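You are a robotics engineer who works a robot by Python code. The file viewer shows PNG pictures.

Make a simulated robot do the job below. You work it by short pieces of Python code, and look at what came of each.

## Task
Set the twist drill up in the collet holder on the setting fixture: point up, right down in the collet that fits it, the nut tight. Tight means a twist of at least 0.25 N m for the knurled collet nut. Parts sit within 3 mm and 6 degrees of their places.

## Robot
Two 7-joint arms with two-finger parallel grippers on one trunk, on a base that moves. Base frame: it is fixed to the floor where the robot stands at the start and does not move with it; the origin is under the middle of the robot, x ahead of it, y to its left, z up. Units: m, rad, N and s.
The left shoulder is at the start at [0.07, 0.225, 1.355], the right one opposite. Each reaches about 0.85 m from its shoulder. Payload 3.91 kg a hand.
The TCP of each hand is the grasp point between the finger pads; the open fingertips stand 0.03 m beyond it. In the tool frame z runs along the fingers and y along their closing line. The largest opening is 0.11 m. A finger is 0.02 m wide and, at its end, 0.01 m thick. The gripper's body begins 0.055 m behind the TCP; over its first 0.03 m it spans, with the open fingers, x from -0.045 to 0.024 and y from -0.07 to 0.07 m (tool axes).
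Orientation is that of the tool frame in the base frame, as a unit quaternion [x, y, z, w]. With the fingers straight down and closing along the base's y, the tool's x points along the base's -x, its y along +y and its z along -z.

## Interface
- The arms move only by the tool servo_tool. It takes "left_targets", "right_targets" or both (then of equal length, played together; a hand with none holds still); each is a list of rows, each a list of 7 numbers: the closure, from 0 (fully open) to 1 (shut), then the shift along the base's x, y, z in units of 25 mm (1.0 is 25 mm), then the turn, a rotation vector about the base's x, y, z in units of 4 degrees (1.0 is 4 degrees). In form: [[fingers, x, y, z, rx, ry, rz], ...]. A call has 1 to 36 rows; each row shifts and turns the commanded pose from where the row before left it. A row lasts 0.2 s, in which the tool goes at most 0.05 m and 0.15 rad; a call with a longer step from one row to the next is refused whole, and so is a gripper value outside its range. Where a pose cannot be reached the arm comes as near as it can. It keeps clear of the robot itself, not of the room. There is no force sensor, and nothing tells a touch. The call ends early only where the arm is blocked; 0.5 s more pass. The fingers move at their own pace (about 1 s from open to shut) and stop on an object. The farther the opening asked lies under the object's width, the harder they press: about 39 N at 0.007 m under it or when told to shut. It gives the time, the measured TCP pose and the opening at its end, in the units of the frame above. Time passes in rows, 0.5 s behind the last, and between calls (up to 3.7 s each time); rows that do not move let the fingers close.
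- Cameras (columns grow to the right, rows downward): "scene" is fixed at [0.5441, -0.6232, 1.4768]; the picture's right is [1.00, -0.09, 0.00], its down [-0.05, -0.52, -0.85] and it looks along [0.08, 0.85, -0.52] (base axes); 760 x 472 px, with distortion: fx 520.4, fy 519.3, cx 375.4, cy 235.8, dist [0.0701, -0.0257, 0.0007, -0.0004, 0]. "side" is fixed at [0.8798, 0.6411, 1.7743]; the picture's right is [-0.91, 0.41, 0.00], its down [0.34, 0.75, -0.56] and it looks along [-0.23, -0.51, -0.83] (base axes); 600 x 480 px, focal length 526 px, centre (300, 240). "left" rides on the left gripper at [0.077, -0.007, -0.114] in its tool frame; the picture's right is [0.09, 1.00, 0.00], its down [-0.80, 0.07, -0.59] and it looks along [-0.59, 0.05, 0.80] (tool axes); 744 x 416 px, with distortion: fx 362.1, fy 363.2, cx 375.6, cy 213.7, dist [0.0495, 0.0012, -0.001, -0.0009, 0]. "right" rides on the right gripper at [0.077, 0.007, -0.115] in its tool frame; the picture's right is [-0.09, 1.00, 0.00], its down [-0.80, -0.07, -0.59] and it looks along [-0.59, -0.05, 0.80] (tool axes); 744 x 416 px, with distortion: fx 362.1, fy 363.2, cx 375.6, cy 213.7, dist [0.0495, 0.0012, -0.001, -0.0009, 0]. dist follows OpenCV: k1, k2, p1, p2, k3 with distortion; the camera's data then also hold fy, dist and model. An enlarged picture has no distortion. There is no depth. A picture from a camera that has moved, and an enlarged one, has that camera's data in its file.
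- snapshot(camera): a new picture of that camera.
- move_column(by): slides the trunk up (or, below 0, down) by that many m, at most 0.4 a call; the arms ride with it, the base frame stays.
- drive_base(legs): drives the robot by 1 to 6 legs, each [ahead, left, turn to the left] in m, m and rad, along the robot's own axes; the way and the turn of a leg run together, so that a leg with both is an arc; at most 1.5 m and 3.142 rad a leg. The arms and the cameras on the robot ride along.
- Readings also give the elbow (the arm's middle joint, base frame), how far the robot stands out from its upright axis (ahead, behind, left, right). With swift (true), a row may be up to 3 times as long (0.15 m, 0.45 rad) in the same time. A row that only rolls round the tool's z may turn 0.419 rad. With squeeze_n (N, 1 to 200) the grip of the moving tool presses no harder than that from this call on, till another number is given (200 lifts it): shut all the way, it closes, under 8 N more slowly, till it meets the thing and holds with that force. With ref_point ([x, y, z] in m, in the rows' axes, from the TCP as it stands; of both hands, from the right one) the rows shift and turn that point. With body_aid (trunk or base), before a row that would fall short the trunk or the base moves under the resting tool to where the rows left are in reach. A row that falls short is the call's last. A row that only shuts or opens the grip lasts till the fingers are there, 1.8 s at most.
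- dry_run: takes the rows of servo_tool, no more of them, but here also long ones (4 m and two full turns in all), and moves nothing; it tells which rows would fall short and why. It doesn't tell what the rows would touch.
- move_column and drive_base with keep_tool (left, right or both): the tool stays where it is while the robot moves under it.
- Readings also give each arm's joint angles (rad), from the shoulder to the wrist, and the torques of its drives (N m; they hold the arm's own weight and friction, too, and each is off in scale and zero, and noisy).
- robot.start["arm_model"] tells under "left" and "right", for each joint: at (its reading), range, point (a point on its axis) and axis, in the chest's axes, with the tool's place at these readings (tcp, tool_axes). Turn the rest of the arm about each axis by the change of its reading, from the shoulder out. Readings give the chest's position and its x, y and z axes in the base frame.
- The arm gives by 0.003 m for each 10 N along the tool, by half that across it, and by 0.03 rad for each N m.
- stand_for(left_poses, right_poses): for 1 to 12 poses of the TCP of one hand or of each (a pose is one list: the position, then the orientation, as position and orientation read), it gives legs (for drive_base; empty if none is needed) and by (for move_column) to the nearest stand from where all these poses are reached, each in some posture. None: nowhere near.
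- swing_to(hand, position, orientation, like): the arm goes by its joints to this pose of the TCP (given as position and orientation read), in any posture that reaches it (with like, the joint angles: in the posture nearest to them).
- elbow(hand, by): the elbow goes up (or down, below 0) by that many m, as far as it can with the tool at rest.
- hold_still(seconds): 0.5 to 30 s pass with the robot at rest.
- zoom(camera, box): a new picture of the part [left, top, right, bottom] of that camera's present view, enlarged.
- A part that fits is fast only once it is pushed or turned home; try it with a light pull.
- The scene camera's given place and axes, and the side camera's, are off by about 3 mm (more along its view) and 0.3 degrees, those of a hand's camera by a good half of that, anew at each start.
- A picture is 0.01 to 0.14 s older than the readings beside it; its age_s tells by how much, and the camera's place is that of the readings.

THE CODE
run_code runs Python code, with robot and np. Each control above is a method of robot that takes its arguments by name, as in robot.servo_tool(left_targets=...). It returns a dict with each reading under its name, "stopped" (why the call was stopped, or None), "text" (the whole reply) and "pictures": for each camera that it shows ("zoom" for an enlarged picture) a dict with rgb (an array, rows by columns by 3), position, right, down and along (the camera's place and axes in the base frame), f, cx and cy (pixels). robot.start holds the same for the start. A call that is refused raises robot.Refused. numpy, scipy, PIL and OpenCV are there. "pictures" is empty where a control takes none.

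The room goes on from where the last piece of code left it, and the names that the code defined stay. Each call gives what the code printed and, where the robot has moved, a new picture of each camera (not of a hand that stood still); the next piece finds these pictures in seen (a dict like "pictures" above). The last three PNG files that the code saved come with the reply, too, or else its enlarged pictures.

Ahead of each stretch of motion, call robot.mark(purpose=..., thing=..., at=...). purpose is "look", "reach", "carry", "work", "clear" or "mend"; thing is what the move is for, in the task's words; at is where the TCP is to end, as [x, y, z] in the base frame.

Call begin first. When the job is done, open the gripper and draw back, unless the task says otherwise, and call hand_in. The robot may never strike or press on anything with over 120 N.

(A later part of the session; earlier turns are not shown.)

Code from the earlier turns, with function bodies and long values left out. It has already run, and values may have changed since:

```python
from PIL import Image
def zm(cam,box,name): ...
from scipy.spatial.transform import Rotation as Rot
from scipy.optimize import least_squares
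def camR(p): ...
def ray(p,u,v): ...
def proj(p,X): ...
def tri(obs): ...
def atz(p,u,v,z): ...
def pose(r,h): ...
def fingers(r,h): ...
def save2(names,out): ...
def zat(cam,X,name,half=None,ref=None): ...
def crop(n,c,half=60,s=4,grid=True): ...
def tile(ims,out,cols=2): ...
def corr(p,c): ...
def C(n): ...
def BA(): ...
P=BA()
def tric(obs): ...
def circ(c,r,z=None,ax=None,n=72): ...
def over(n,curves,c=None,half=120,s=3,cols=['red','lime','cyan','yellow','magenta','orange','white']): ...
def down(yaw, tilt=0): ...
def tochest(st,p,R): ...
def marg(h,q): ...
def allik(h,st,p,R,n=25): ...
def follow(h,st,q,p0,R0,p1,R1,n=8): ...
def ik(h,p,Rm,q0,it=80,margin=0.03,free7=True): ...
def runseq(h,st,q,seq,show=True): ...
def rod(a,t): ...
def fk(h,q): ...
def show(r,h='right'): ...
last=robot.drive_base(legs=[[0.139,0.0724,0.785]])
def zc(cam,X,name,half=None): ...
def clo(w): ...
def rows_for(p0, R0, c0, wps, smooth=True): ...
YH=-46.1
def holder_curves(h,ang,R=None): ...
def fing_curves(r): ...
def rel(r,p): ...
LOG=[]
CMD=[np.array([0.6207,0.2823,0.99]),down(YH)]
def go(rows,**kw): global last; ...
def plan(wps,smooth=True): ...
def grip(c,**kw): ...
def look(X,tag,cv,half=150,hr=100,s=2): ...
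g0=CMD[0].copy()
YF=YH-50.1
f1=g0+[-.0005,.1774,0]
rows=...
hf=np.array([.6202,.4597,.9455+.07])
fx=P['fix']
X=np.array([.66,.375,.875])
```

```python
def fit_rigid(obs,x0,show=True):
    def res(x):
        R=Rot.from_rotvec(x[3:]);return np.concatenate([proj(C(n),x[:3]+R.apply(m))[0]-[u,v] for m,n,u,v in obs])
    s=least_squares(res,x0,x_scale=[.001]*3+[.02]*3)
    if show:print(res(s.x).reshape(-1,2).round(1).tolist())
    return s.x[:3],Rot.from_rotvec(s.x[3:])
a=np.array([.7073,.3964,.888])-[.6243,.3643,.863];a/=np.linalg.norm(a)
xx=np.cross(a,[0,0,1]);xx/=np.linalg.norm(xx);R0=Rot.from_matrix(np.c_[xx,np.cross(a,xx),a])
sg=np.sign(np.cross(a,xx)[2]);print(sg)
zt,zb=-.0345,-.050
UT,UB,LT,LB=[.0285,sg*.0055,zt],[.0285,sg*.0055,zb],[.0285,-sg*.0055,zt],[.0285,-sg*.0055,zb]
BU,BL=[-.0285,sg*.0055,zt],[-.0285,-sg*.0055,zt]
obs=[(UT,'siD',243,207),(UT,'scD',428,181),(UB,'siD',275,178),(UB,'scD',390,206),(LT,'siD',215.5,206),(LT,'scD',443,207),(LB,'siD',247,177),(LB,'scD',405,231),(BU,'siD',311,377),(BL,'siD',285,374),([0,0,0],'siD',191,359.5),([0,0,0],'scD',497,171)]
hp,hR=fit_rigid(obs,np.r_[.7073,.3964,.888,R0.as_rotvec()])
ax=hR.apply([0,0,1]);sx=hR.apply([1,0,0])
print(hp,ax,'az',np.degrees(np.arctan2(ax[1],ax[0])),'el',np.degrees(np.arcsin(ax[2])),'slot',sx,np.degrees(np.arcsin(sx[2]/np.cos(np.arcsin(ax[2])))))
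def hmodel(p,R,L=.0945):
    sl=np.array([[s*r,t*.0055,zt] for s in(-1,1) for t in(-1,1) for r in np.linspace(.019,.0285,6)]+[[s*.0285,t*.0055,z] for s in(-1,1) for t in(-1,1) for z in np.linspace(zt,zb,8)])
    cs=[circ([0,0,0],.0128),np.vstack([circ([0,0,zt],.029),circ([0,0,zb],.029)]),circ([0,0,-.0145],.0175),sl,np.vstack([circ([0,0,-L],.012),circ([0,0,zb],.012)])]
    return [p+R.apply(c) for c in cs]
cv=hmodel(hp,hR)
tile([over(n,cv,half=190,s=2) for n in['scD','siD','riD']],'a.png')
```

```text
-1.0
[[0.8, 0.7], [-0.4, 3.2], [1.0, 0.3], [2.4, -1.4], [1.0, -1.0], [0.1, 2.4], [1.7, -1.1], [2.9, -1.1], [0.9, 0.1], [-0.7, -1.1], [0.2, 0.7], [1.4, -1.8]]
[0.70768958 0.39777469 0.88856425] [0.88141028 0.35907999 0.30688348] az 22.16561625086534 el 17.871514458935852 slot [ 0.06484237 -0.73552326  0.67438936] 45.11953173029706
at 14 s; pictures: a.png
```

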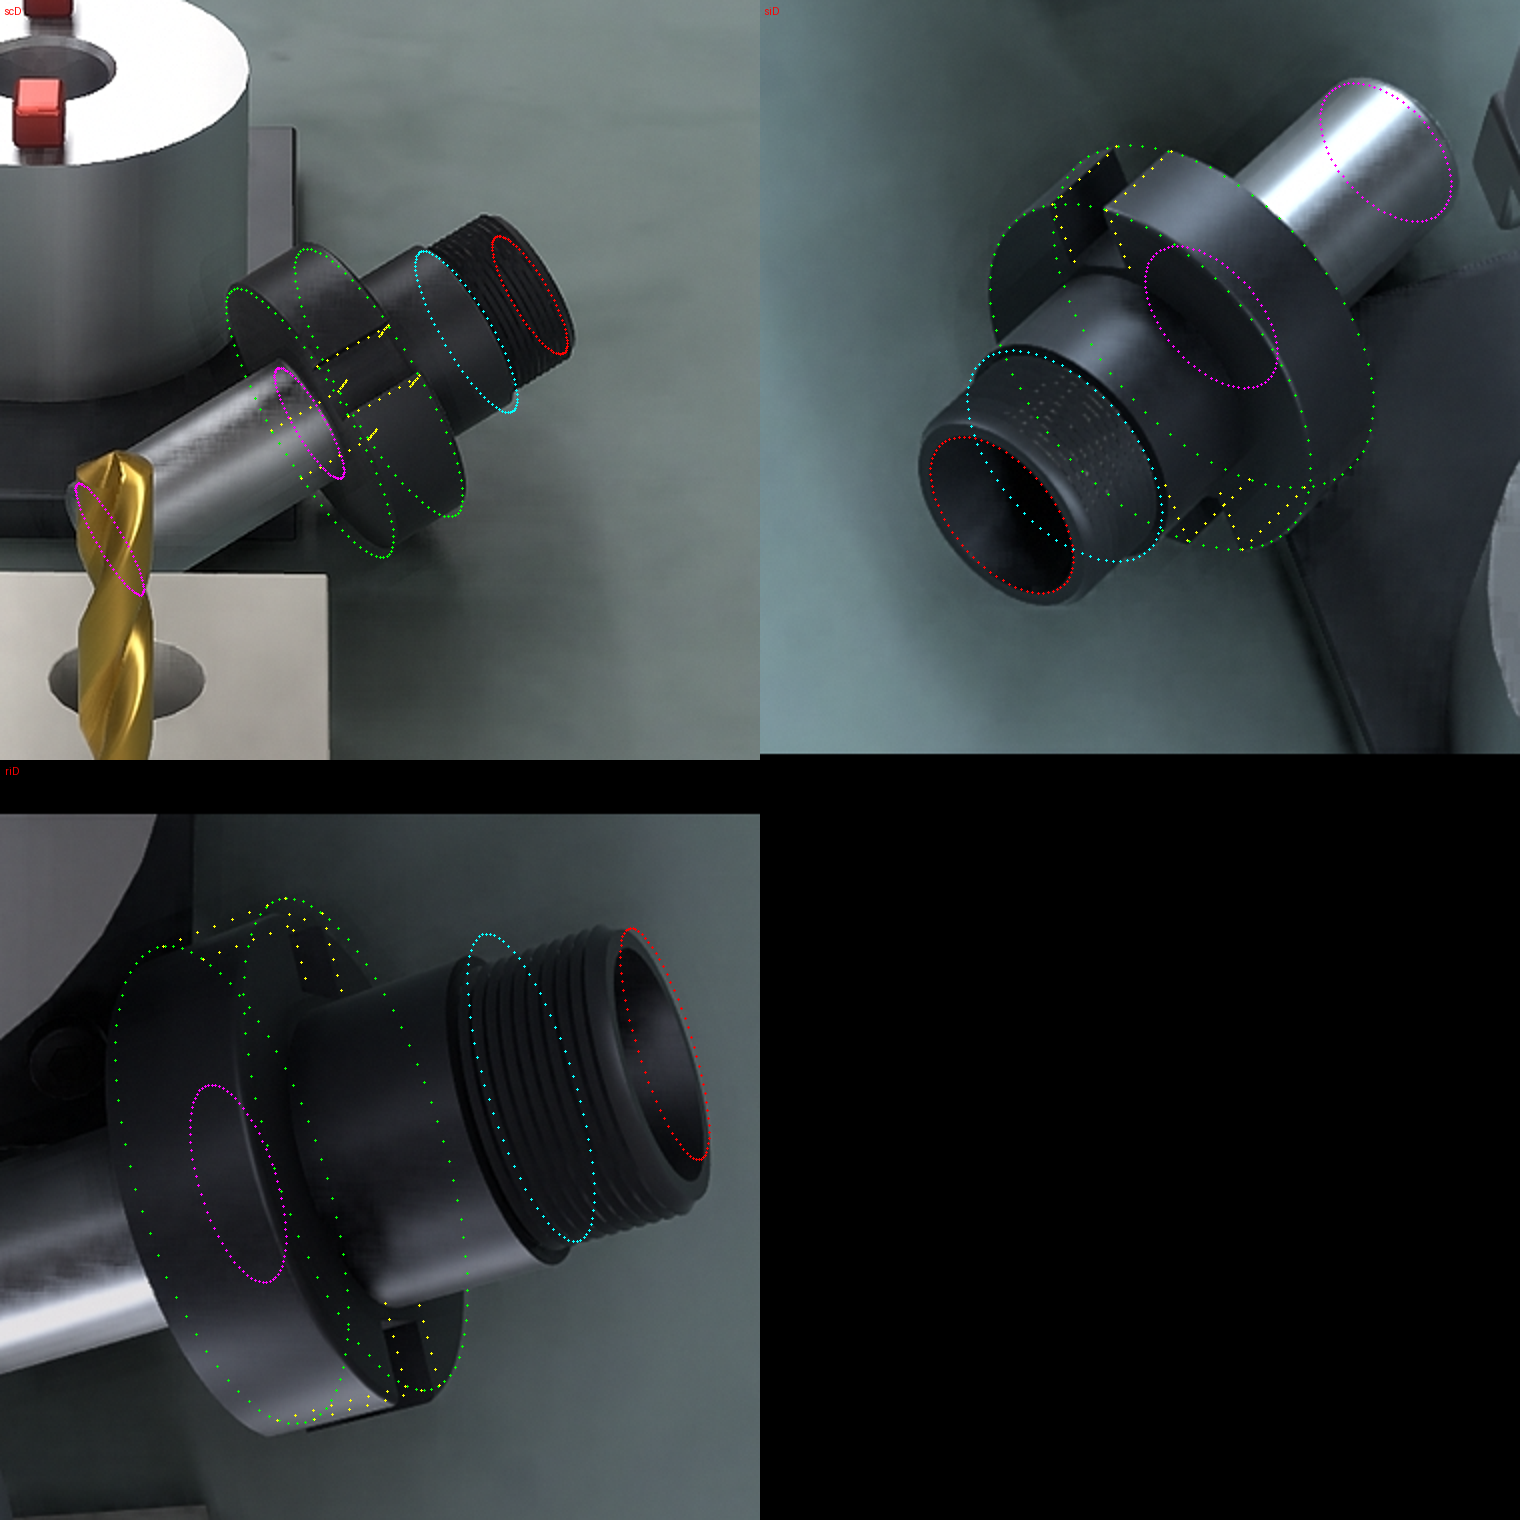

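```python
OFF=np.array([-.0007,-.0019,-.0003])
hp=np.array([.7075,.3974,.8885]);a=hR.apply([0,0,1]);n=np.array([0,0,1])-a[2]*a;n/=np.linalg.norm(n)
al=np.radians(10);zt_=-(np.cos(al)*n+np.sin(al)*a);xt_=np.cos(al)*a-np.sin(al)*n
Rg=Rot.from_matrix(np.c_[xt_,np.cross(zt_,xt_),zt_]);G=hp-.0198*a;Tg=G-.012*zt_
print(G,Tg,zt_,xt_)
# holder in tool frame
hin=Rg.inv().apply(hp-Tg);Rin=Rg.inv()*hR
def tool_for(p,R): 
    Rt=R*Rin.inv();return p-Rt.apply(hin),Rt
Rup=Rot.from_euler('z',83.8-180,degrees=True)
ST=(.102,.1205,44.4,1.355)
seq=[('pre',Tg-.06*zt_,Rg),('grasp',Tg,Rg),('lift',Tg+[0,0,.06],Rg)]
for k,z in[('over',1.03),('mouth',1.008),('seat',.9595)]:seq.append((k,*tool_for(np.array([.6202,.4597,z]),Rup)))
for s in seq:print(s[0],s[1].round(4),s[2].apply([0,0,1]).round(3))
runseq('right',ST,last['right_joint angles'],seq)
rows=plan([(Tg-OFF-.075*zt_,Rg,clo(.058),.03),(Tg-OFF-.05*zt_,Rg,clo(.058),.015)])
print(len(rows),robot.dry_run(right_targets=rows)['text'])
def long_rows(seq,c=1):
    p,R=CMD;out=[]
    for k,p1,R1 in seq:
        out.append([c]+list((p1-p)/.025)+list(np.degrees((R1*R.inv()).as_rotvec())/4));p,R=p1,R1
    return [[float(x) for x in r] for r in out]
print(robot.dry_run(right_targets=long_rows(seq))['text'])
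```

```text
[0.69004808 0.39029022 0.88242371] [0.68852611 0.38967018 0.89431064] [ 0.12683093  0.05166998 -0.99057767] [0.91737117 0.37373019 0.13695208]
pre [0.6809 0.3866 0.9537] [ 0.127  0.052 -0.991]
grasp [0.6885 0.3897 0.8943] [ 0.127  0.052 -0.991]
lift [0.6885 0.3897 0.9543] [ 0.127  0.052 -0.991]
over [0.611  0.4523 1.0123] [ 0.766  0.619 -0.174]
mouth [0.611  0.4523 0.9903] [ 0.766  0.619 -0.174]
seat [0.611  0.4523 0.9418] [ 0.766  0.619 -0.174]
    pre 0.0 0.35 [ 1.54  0.43 -2.06  1.11 -1.04  0.07 -0.44] [0.58 0.12 1.34]
    grasp 0.0 0.43 [ 1.38  0.35 -2.02  0.89 -0.98  0.05 -0.55] [0.57 0.14 1.29]
    lift 0.0 0.42 [ 1.53  0.41 -2.06  1.06 -1.05  0.08 -0.46] [0.58 0.13 1.34]
    over 0.0 0.03 [ 1.43  0.35 -2.53  1.58  0.83 -1.32 -1.43] [0.57 0.14 1.3 ]
    mouth 0.0 0.32 [ 0.85  0.5  -1.85  1.44  1.13 -0.87 -2.2 ] [0.54 0.06 1.17]
    seat 0.0 0.35 [ 0.4   0.36 -1.23  1.29  0.97 -0.43 -2.48] [0.45 0.02 1.09]
13 every row is in reach
right hand would fall short: row 4 (row 4: joint 3 at its end (1 is at the shoulder); short by 0.003 m and 0.035 rad; another posture of the arm reaches the last pose; with body_aid the robot looks for a place from which the rows are in reach)
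at 14 s; pictures: scene, side
```

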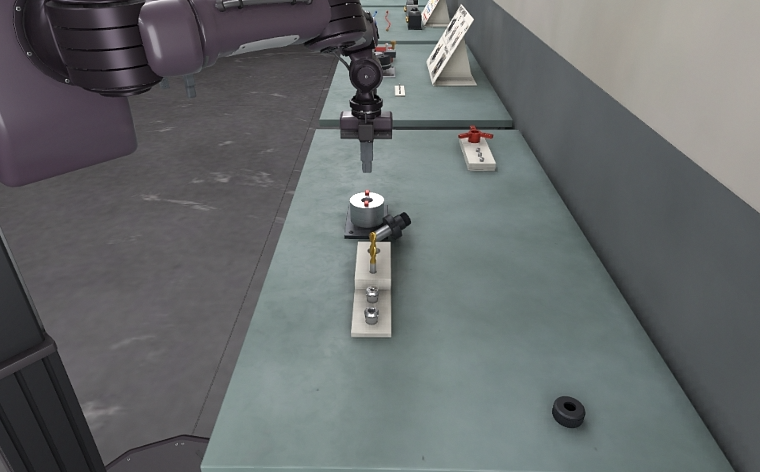

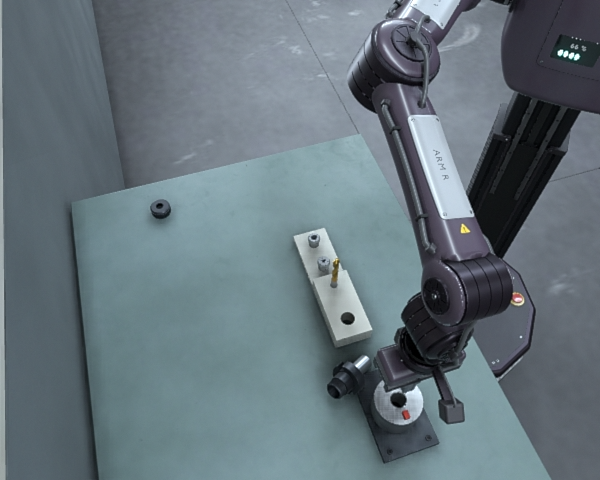

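```python
robot.mark(purpose='mend',thing='collet holder',at=[float(x) for x in Tg])
go(rows)
def fing_at(p,R,w):
    return fing_curves({'right_position':p,'right_orientation':R.as_quat(),'right_opening':w})
look(G+[0,0,.02],'E',hmodel(hp,hR)+fing_at(CMD[0]+OFF,CMD[1],.058),half=200,hr=130,s=2)
tile([over(n+'E',hmodel(hp,hR)+fing_at(CMD[0]+OFF,CMD[1],.058),half=200,s=2,c=proj(C(n+'E'),G+[0,0,.02])[0]) for n in['sc','si','ri']],'b.png')
```

```text
stopped None t 16.6 right [0.6824 0.386  0.9448] yaw -157.69 z-axis [ 0.1265  0.0493 -0.9907] open 0.0583
  q [1.417, 0.482, -1.82, 1.084, -1.148, -0.093, -0.562] tau [17.22, 1.26, 6.66, -0.1, 0.24, -0.24, 0.14] base [0.0996, 0.1155, 0.776] chest [0.1026, 0.1206, 1.3534]
  cmd [0.6829 0.389  0.9441] read-cmd mm [-0.5 -3.   0.7] deg [-0.15  0.01  0.13] cam in cmd [ 0.0773  0.0095 -0.1151]
at 17 s; pictures: scene, right, side, siE.png, riE.png, b.png
```

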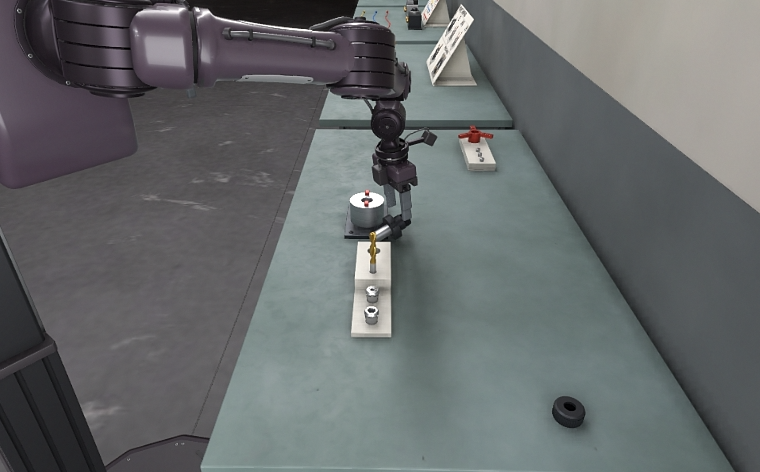

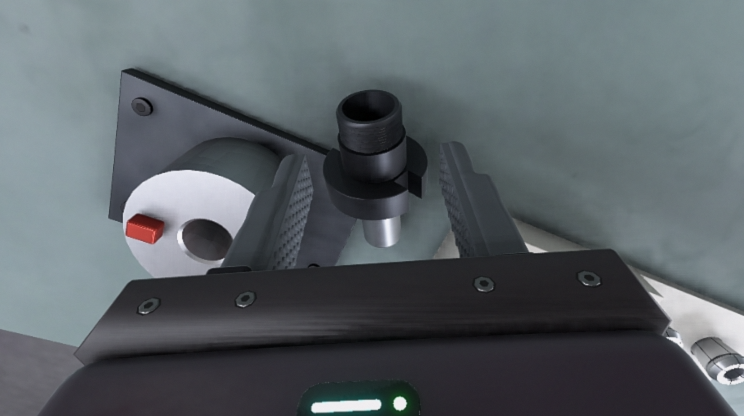

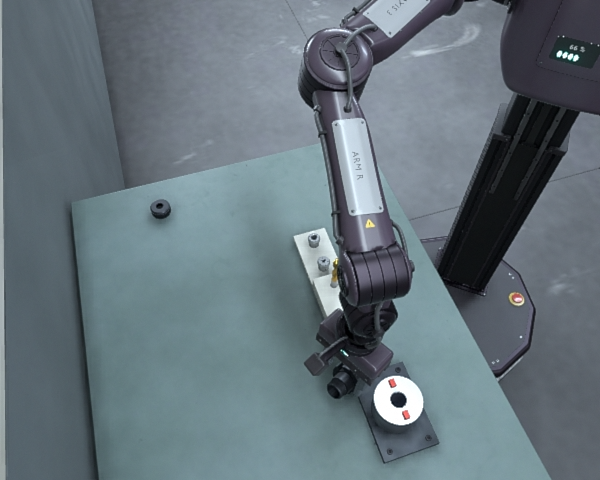

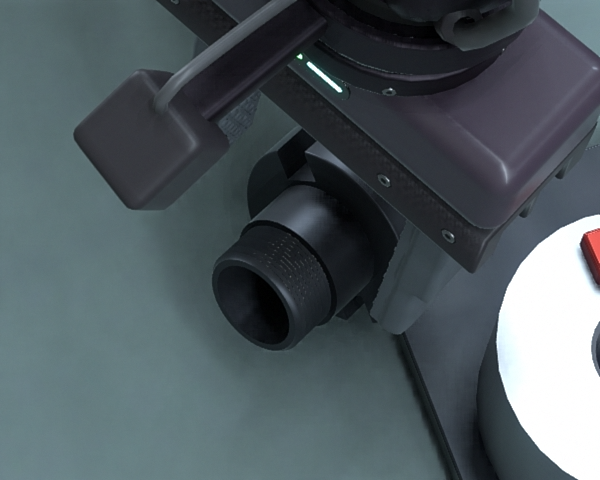

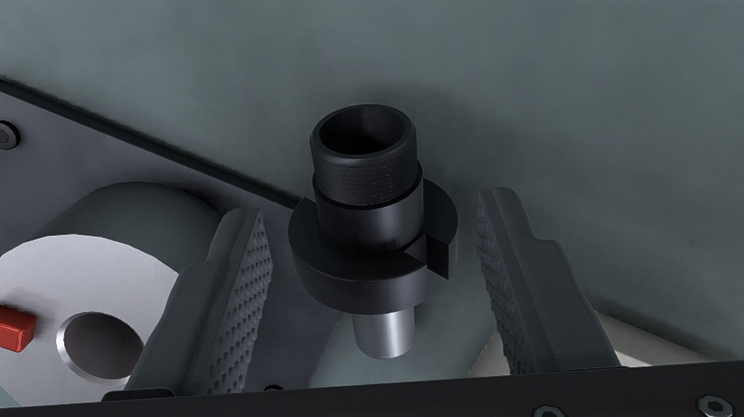

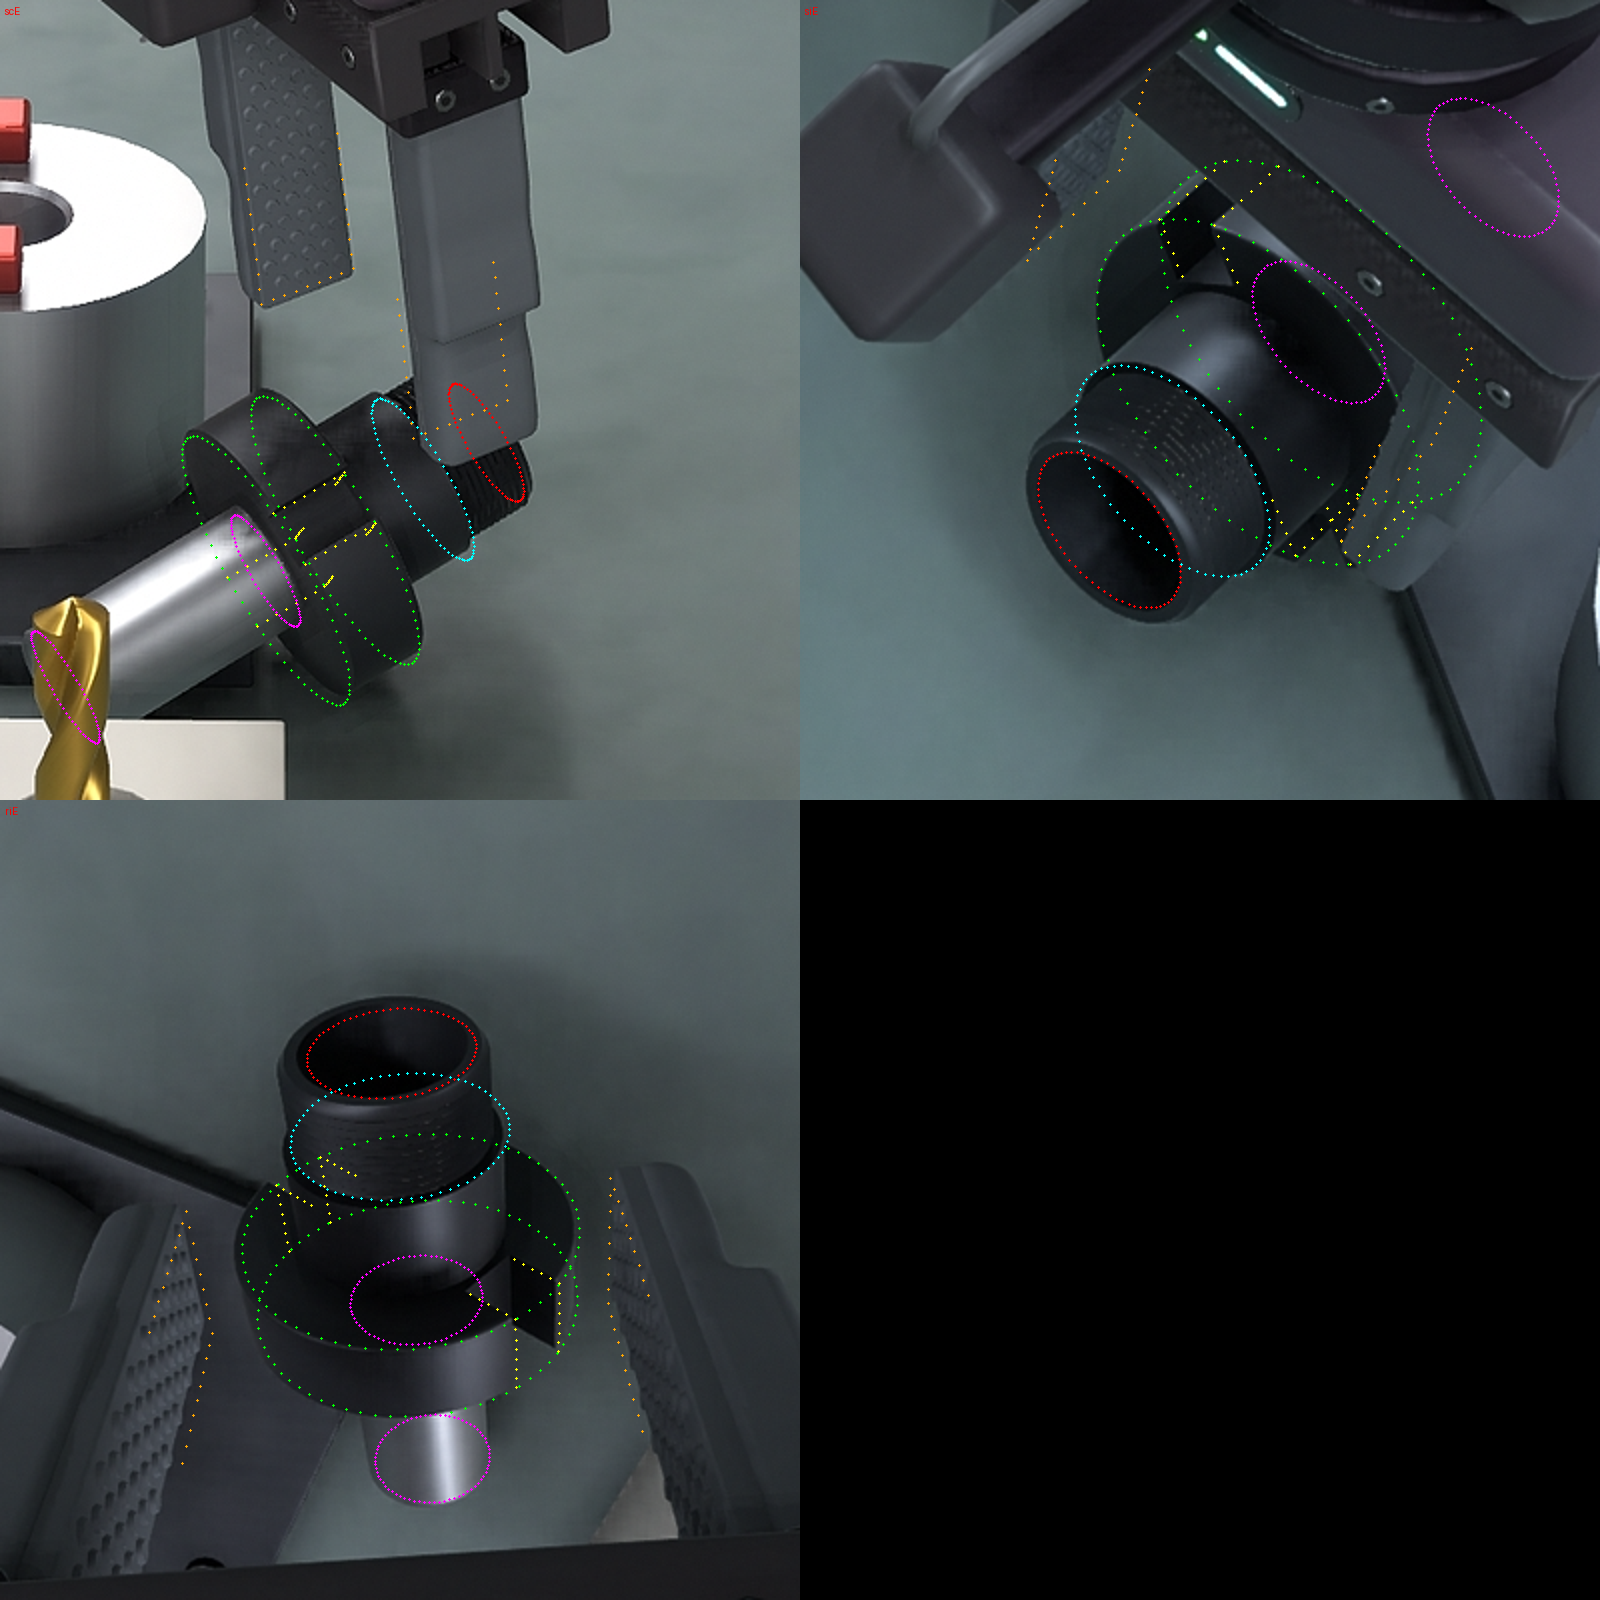

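```python
rows=plan([(Tg-OFF-.025*zt_,Rg,clo(.056),.0125),(Tg-OFF,Rg,clo(.05),.009)])
go(rows+[[1,0,0,0,0,0,0],[1,0,0,0,0,0,0]])
look(G+[0,0,.0],'F',hmodel(hp,hR)+fing_at(CMD[0]+OFF,CMD[1],.035),half=200,hr=130,s=2)
tile([over(n+'F',hmodel(hp,hR)+fing_at(CMD[0]+OFF,CMD[1],.035),half=200,s=2,c=proj(C(n+'F'),G)[0]) for n in['sc','si','ri']],'b.png')
```

```text
stopped None t 19.9 right [0.6893 0.3883 0.8943] yaw -157.79 z-axis [ 0.125   0.0469 -0.991 ] open 0.0346
  q [1.325, 0.403, -1.85, 0.916, -1.054, -0.072, -0.628] tau [16.6, 1.41, 5.69, -0.52, -0.3, 0.06, 0.08] base [0.0996, 0.1155, 0.776] chest [0.1029, 0.1211, 1.3534]
  cmd [0.6892 0.3916 0.8946] read-cmd mm [ 0.1 -3.3 -0.3] deg [-0.28  0.1   0.01] cam in cmd [ 0.0769  0.009  -0.1134]
at 20 s; pictures: scene, right, side, siF.png, riF.png, b.png
```

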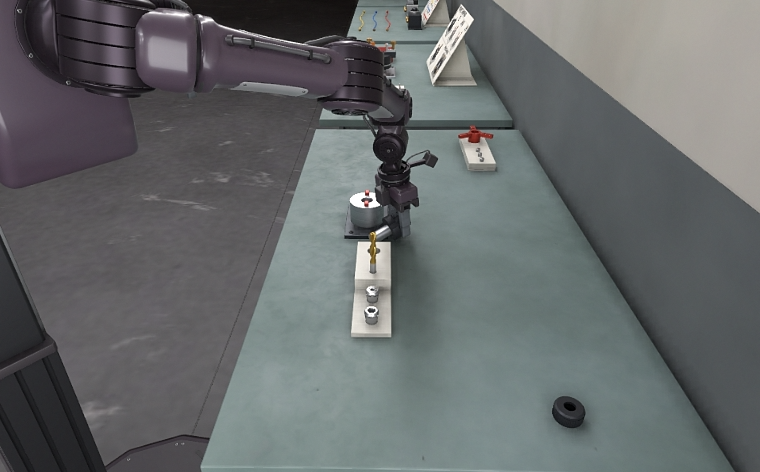

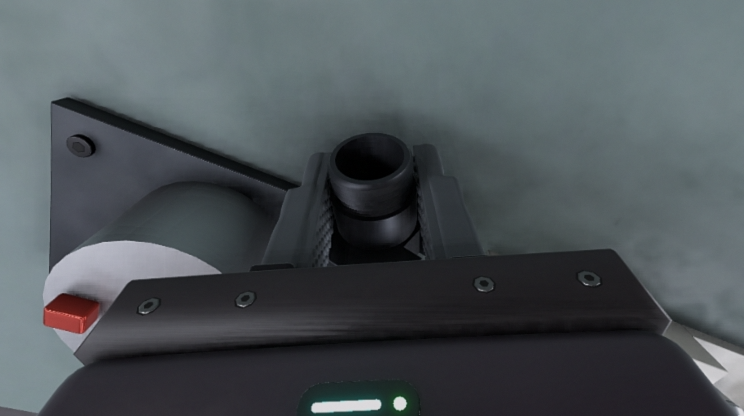

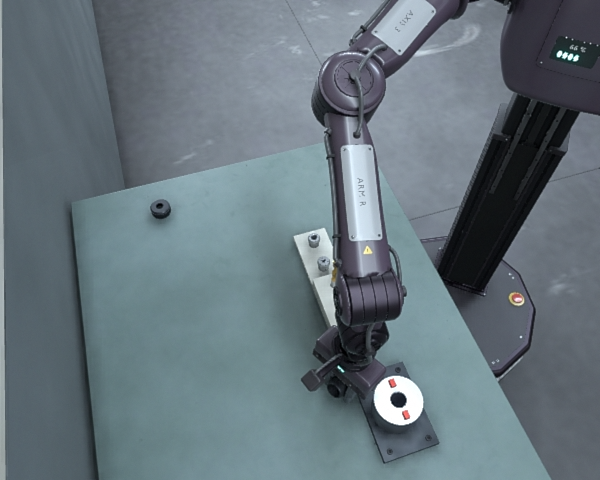

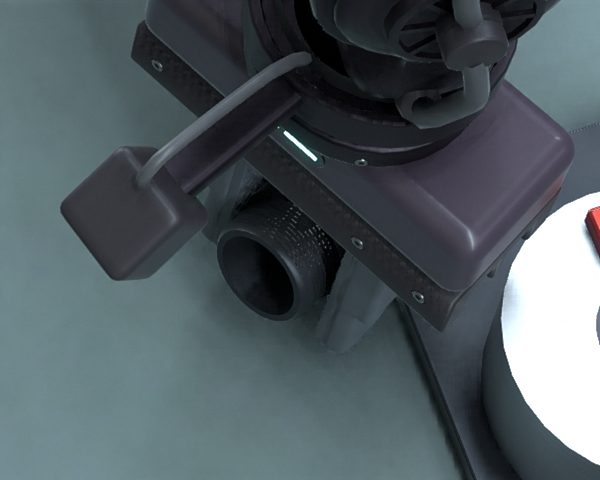

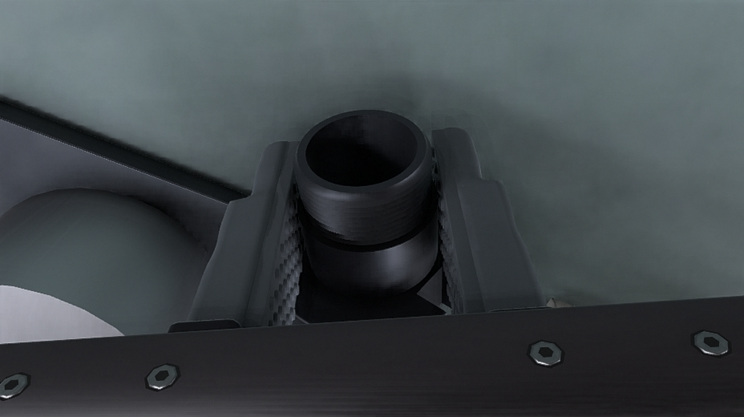

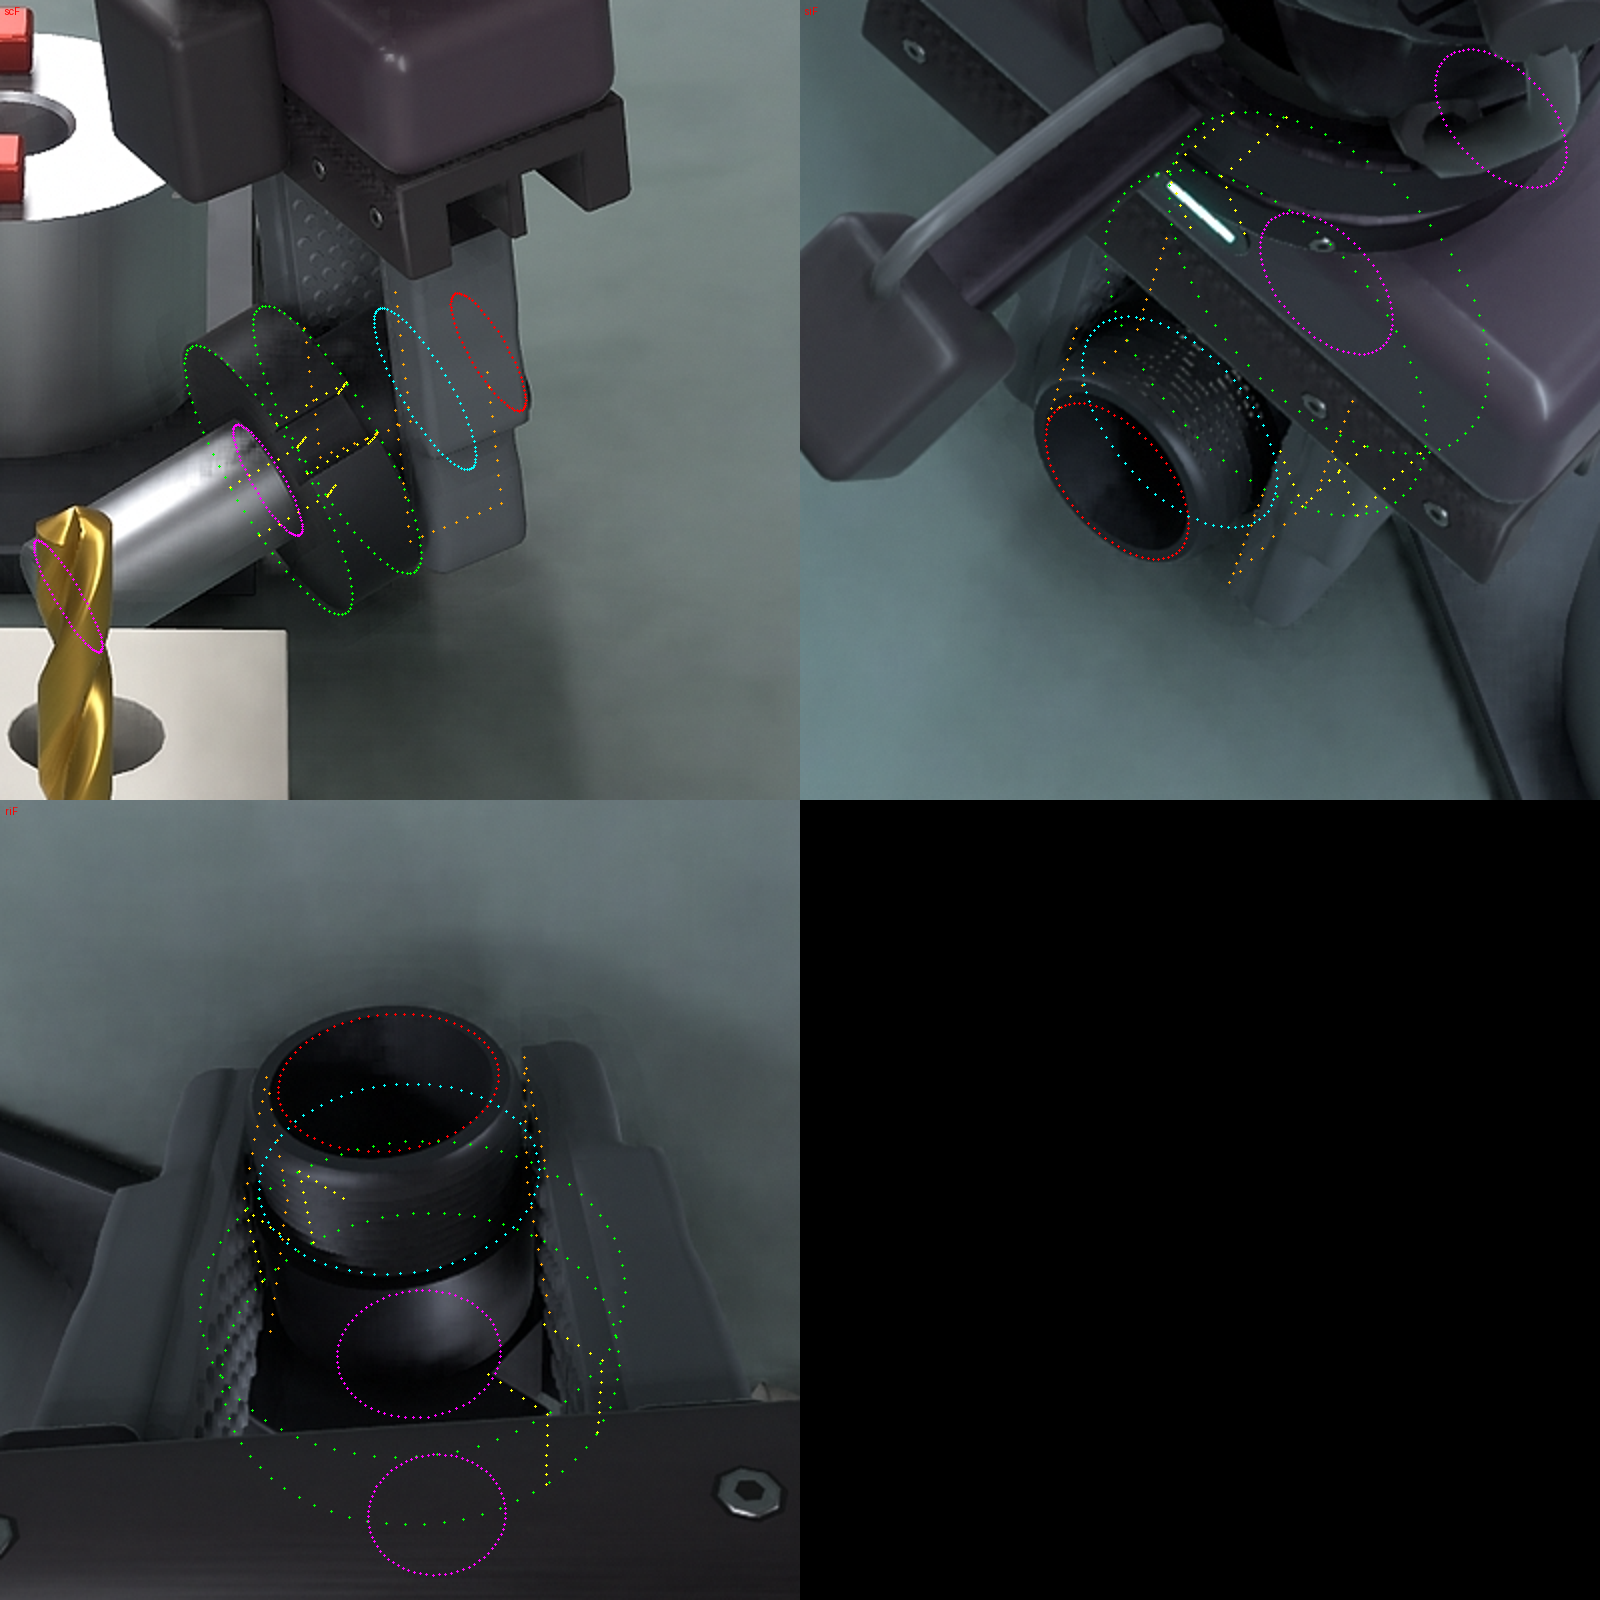

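```python
before=robot.snapshot(camera='right')['pictures']['right']['rgb']
g1=CMD[0].copy()
rows=plan([(g1+[0,0,.012],Rg,1,.006),(g1+[0,0,.045],Rg,1,.012)])
go(rows)
after=robot.snapshot(camera='right')['pictures']['right']['rgb']
Image.fromarray(np.hstack([before[100:290,290:470],after[100:290,290:470]])).resize((1440,760),Image.BICUBIC).save('c.png')
look(G+[0,0,.045],'G',hmodel(hp+[0,0,.045],hR),half=200,hr=130,s=2)
tile([over(n+'G',hmodel(hp+[0,0,.045],hR),half=200,s=2,c=proj(C(n+'G'),G+[0,0,.045])[0]) for n in['sc','si']],'b.png')
Image.fromarray(np.hstack([before[100:290,290:470],after[100:290,290:470]])).resize((1440,760),Image.BICUBIC).save('d.png')
```

```text
stopped None t 21.6 right [0.6907 0.3891 0.9386] yaw -157.78 z-axis [ 0.1274  0.0453 -0.9908] open 0.0346
  q [1.403, 0.463, -1.815, 1.033, -1.143, -0.087, -0.59] tau [20.81, 0.48, 8.07, -0.95, 0.11, -0.12, 0.1] base [0.0996, 0.1155, 0.776] chest [0.1036, 0.1219, 1.3536]
  cmd [0.6892 0.3916 0.9396] read-cmd mm [ 1.5 -2.5 -1. ] deg [-0.37 -0.03  0.  ] cam in cmd [ 0.0782  0.0092 -0.1134]
at 22 s; pictures: scene, right, side, riG.png, b.png, d.png
```

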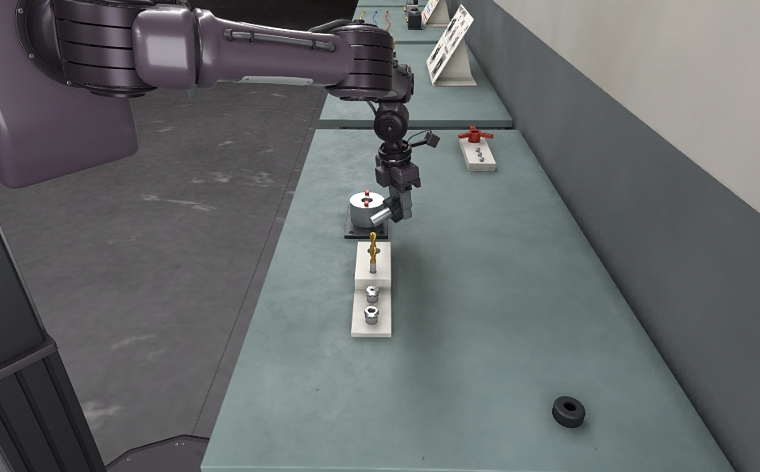

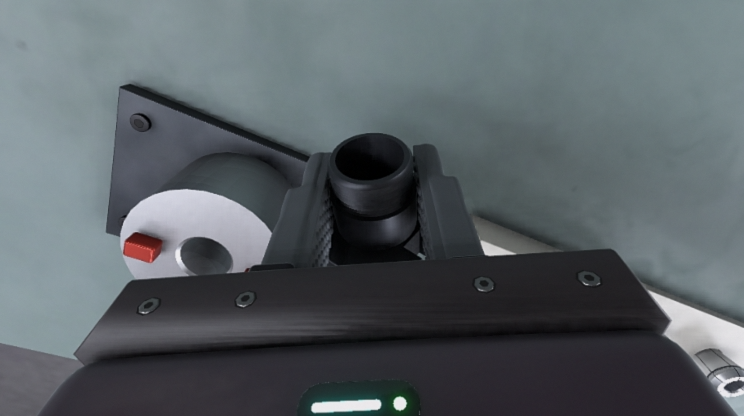

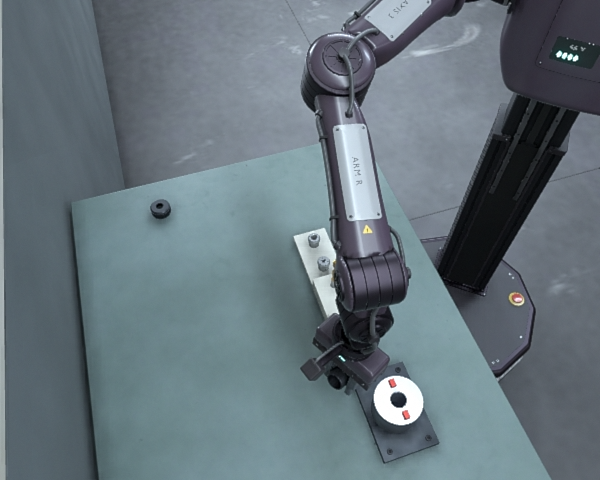

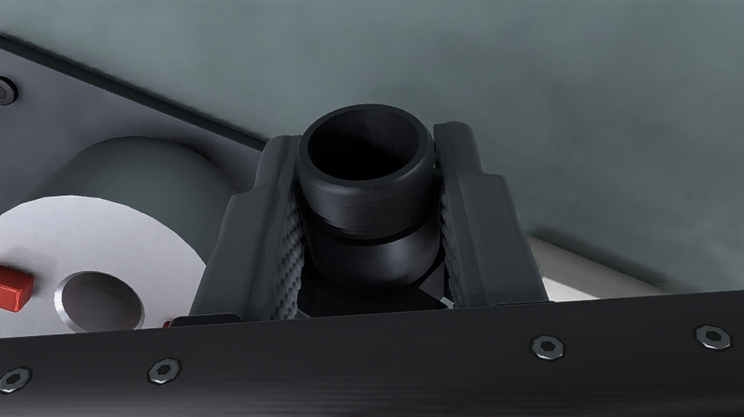

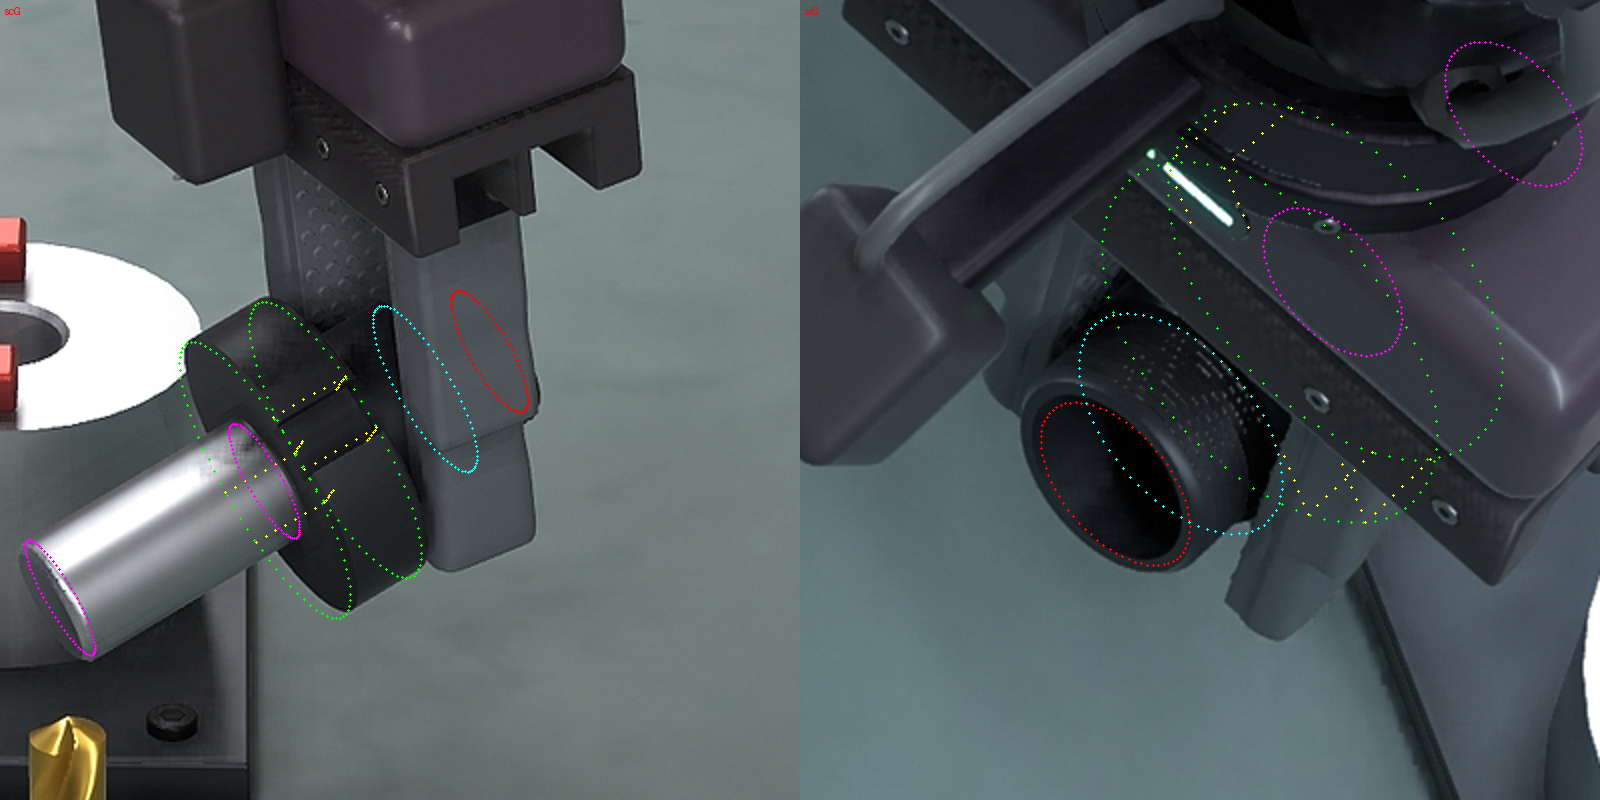

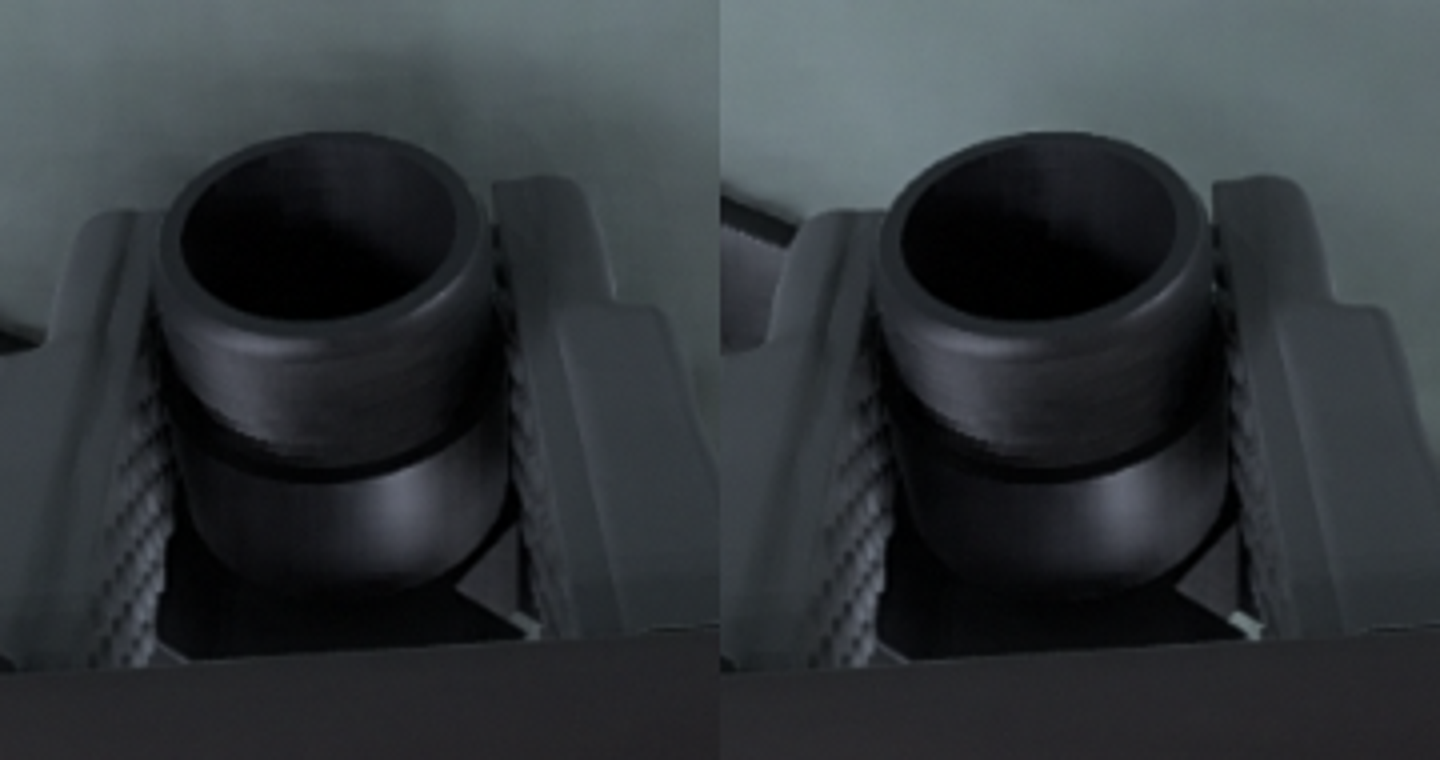

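```python
FX=np.array([.6202,.4597,.9092])
from scipy.spatial.transform import Slerp
def upright_rows(ztop=1.021,zover=1.04,n1=.5,pm=(.675,.41,1.015)):
    pe,Re=tool_for(np.array([FX[0],FX[1],zover]),Rup);sl=Slerp([0,1],Rot.concatenate([CMD[1],Re]))
    Rm=sl(n1);pmid=np.array(pm)-Rm.apply(hin)
    pf,_=tool_for(np.array([FX[0],FX[1],ztop]),Rup)
    return plan([(pmid-OFF,Rm,1,.018),(pe-OFF,Re,1,.016),(pf-OFF,Re,1,.008)])
def trace(rows):
    p,R=CMD[0]+OFF,CMD[1]
    for r in rows:
        p=p+np.array(r[1:4])*.025;R=Rot.from_rotvec(np.radians(4*np.array(r[4:7])))*R;yield p,R
rows=upright_rows()
for p,R in trace(rows):
    b=p+R.apply(hin+Rin.apply([0,0,-.095]));print(p.round(3),'shank end',b.round(3),round(np.linalg.norm((b-FX)[:2]),3),'wrist',(p+R.apply([0,0,-.19])).round(2))
print(robot.dry_run(right_targets=rows)['text'])
```

```text
[0.687 0.39  0.943] shank end [0.623 0.364 0.906] 0.096 wrist [0.66 0.38 1.13]
[0.682 0.392 0.953] shank end [0.623 0.366 0.91 ] 0.093 wrist [0.64 0.37 1.14]
[0.676 0.394 0.967] shank end [0.622 0.37  0.915] 0.09 wrist [0.61 0.36 1.14]
[0.67  0.396 0.98 ] shank end [0.622 0.374 0.922] 0.085 wrist [0.59 0.35 1.15]
[0.664 0.398 0.994] shank end [0.623 0.379 0.93 ] 0.081 wrist [0.57 0.34 1.15]
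[0.657 0.402 1.005] shank end [0.624 0.387 0.936] 0.073 wrist [0.55 0.33 1.14]
[0.648 0.411 1.011] shank end [0.624 0.399 0.937] 0.061 wrist [0.53 0.33 1.13]
[0.639 0.421 1.014] shank end [0.623 0.414 0.937] 0.046 wrist [0.51 0.33 1.11]
[0.63  0.431 1.016] shank end [0.622 0.429 0.939] 0.031 wrist [0.49 0.33 1.09]
[0.62  0.442 1.019] shank end [0.621 0.444 0.941] 0.016 wrist [0.48 0.33 1.08]
[0.613 0.45  1.02 ] shank end [0.62  0.456 0.942] 0.004 wrist [0.47 0.33 1.06]
[0.611 0.452 1.016] shank end [0.62  0.46  0.939] 0.0 wrist [0.47 0.33 1.05]
[0.611 0.452 1.01 ] shank end [0.62  0.46  0.932] 0.0 wrist [0.47 0.33 1.04]
[0.611 0.452 1.005] shank end [0.62  0.46  0.928] 0.0 wrist [0.47 0.33 1.04]
[0.611 0.452 1.003] shank end [0.62  0.46  0.926] 0.0 wrist [0.47 0.33 1.04]
every row is in reach
at 22 s; pictures: scene, side
```

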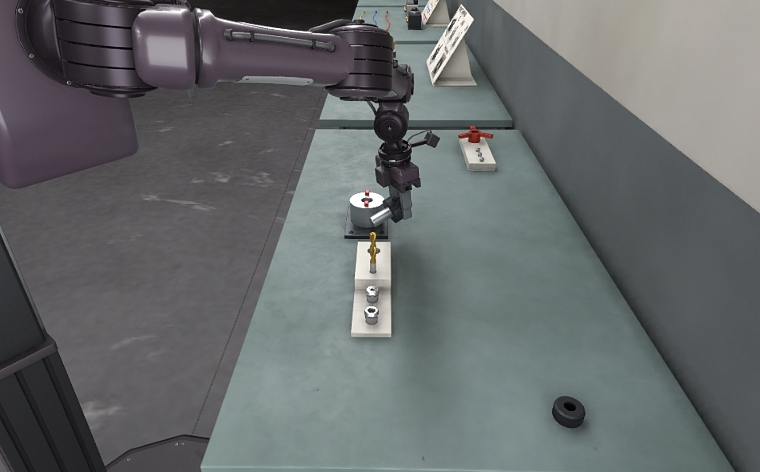

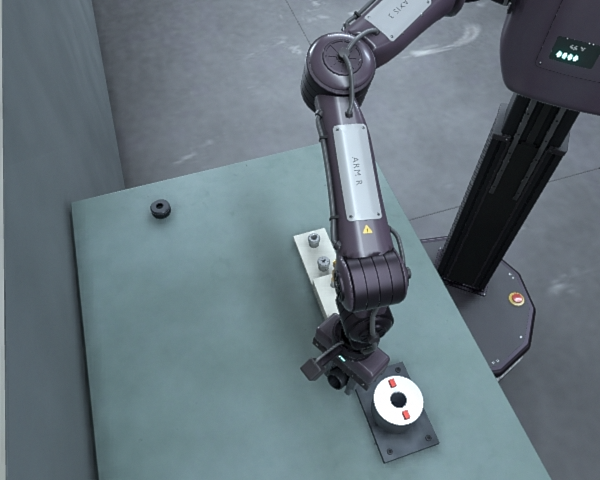

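```python
robot.mark(purpose='mend',thing='collet holder',at=[0.611,0.4523,0.9418])
go(rows);print(last['right_elbow'])
top=np.array([FX[0],FX[1],1.021])
cv=hmodel(top,Rup,L=.095)+[circ(FX,.014)]
for cam in['scene','side']:zc(cam,top-[0,0,.06],cam[:2]+'H')
zc('right',top-[0,0,.02],'riH',half=100)
tile([over(n+'H',cv,half=230,s=2,c=proj(C(n+'H'),top-[0,0,.06])[0]) for n in['sc','si']],'b.png')
```

```text
stopped None t 27.6 right [0.6124 0.451  1.0035] yaw -140.24 z-axis [ 0.7674  0.6149 -0.1817] open 0.0344
  q [0.991, 0.513, -2.004, 1.515, 1.166, -0.988, -2.149] tau [15.72, 0.79, 8.9, 3.42, 2.35, 1.38, 0.14] base [0.0996, 0.1155, 0.776] chest [0.103, 0.1206, 1.3548]
  cmd [0.6117 0.4542 1.0036] read-cmd mm [ 0.7 -3.2 -0.1] deg [-0.44  0.25 -0.18] cam in cmd [ 0.0782  0.0085 -0.1146]
[0.5559, 0.0636, 1.2006]
at 28 s; pictures: scene, right, side, siH.png, riH.png, b.png
```

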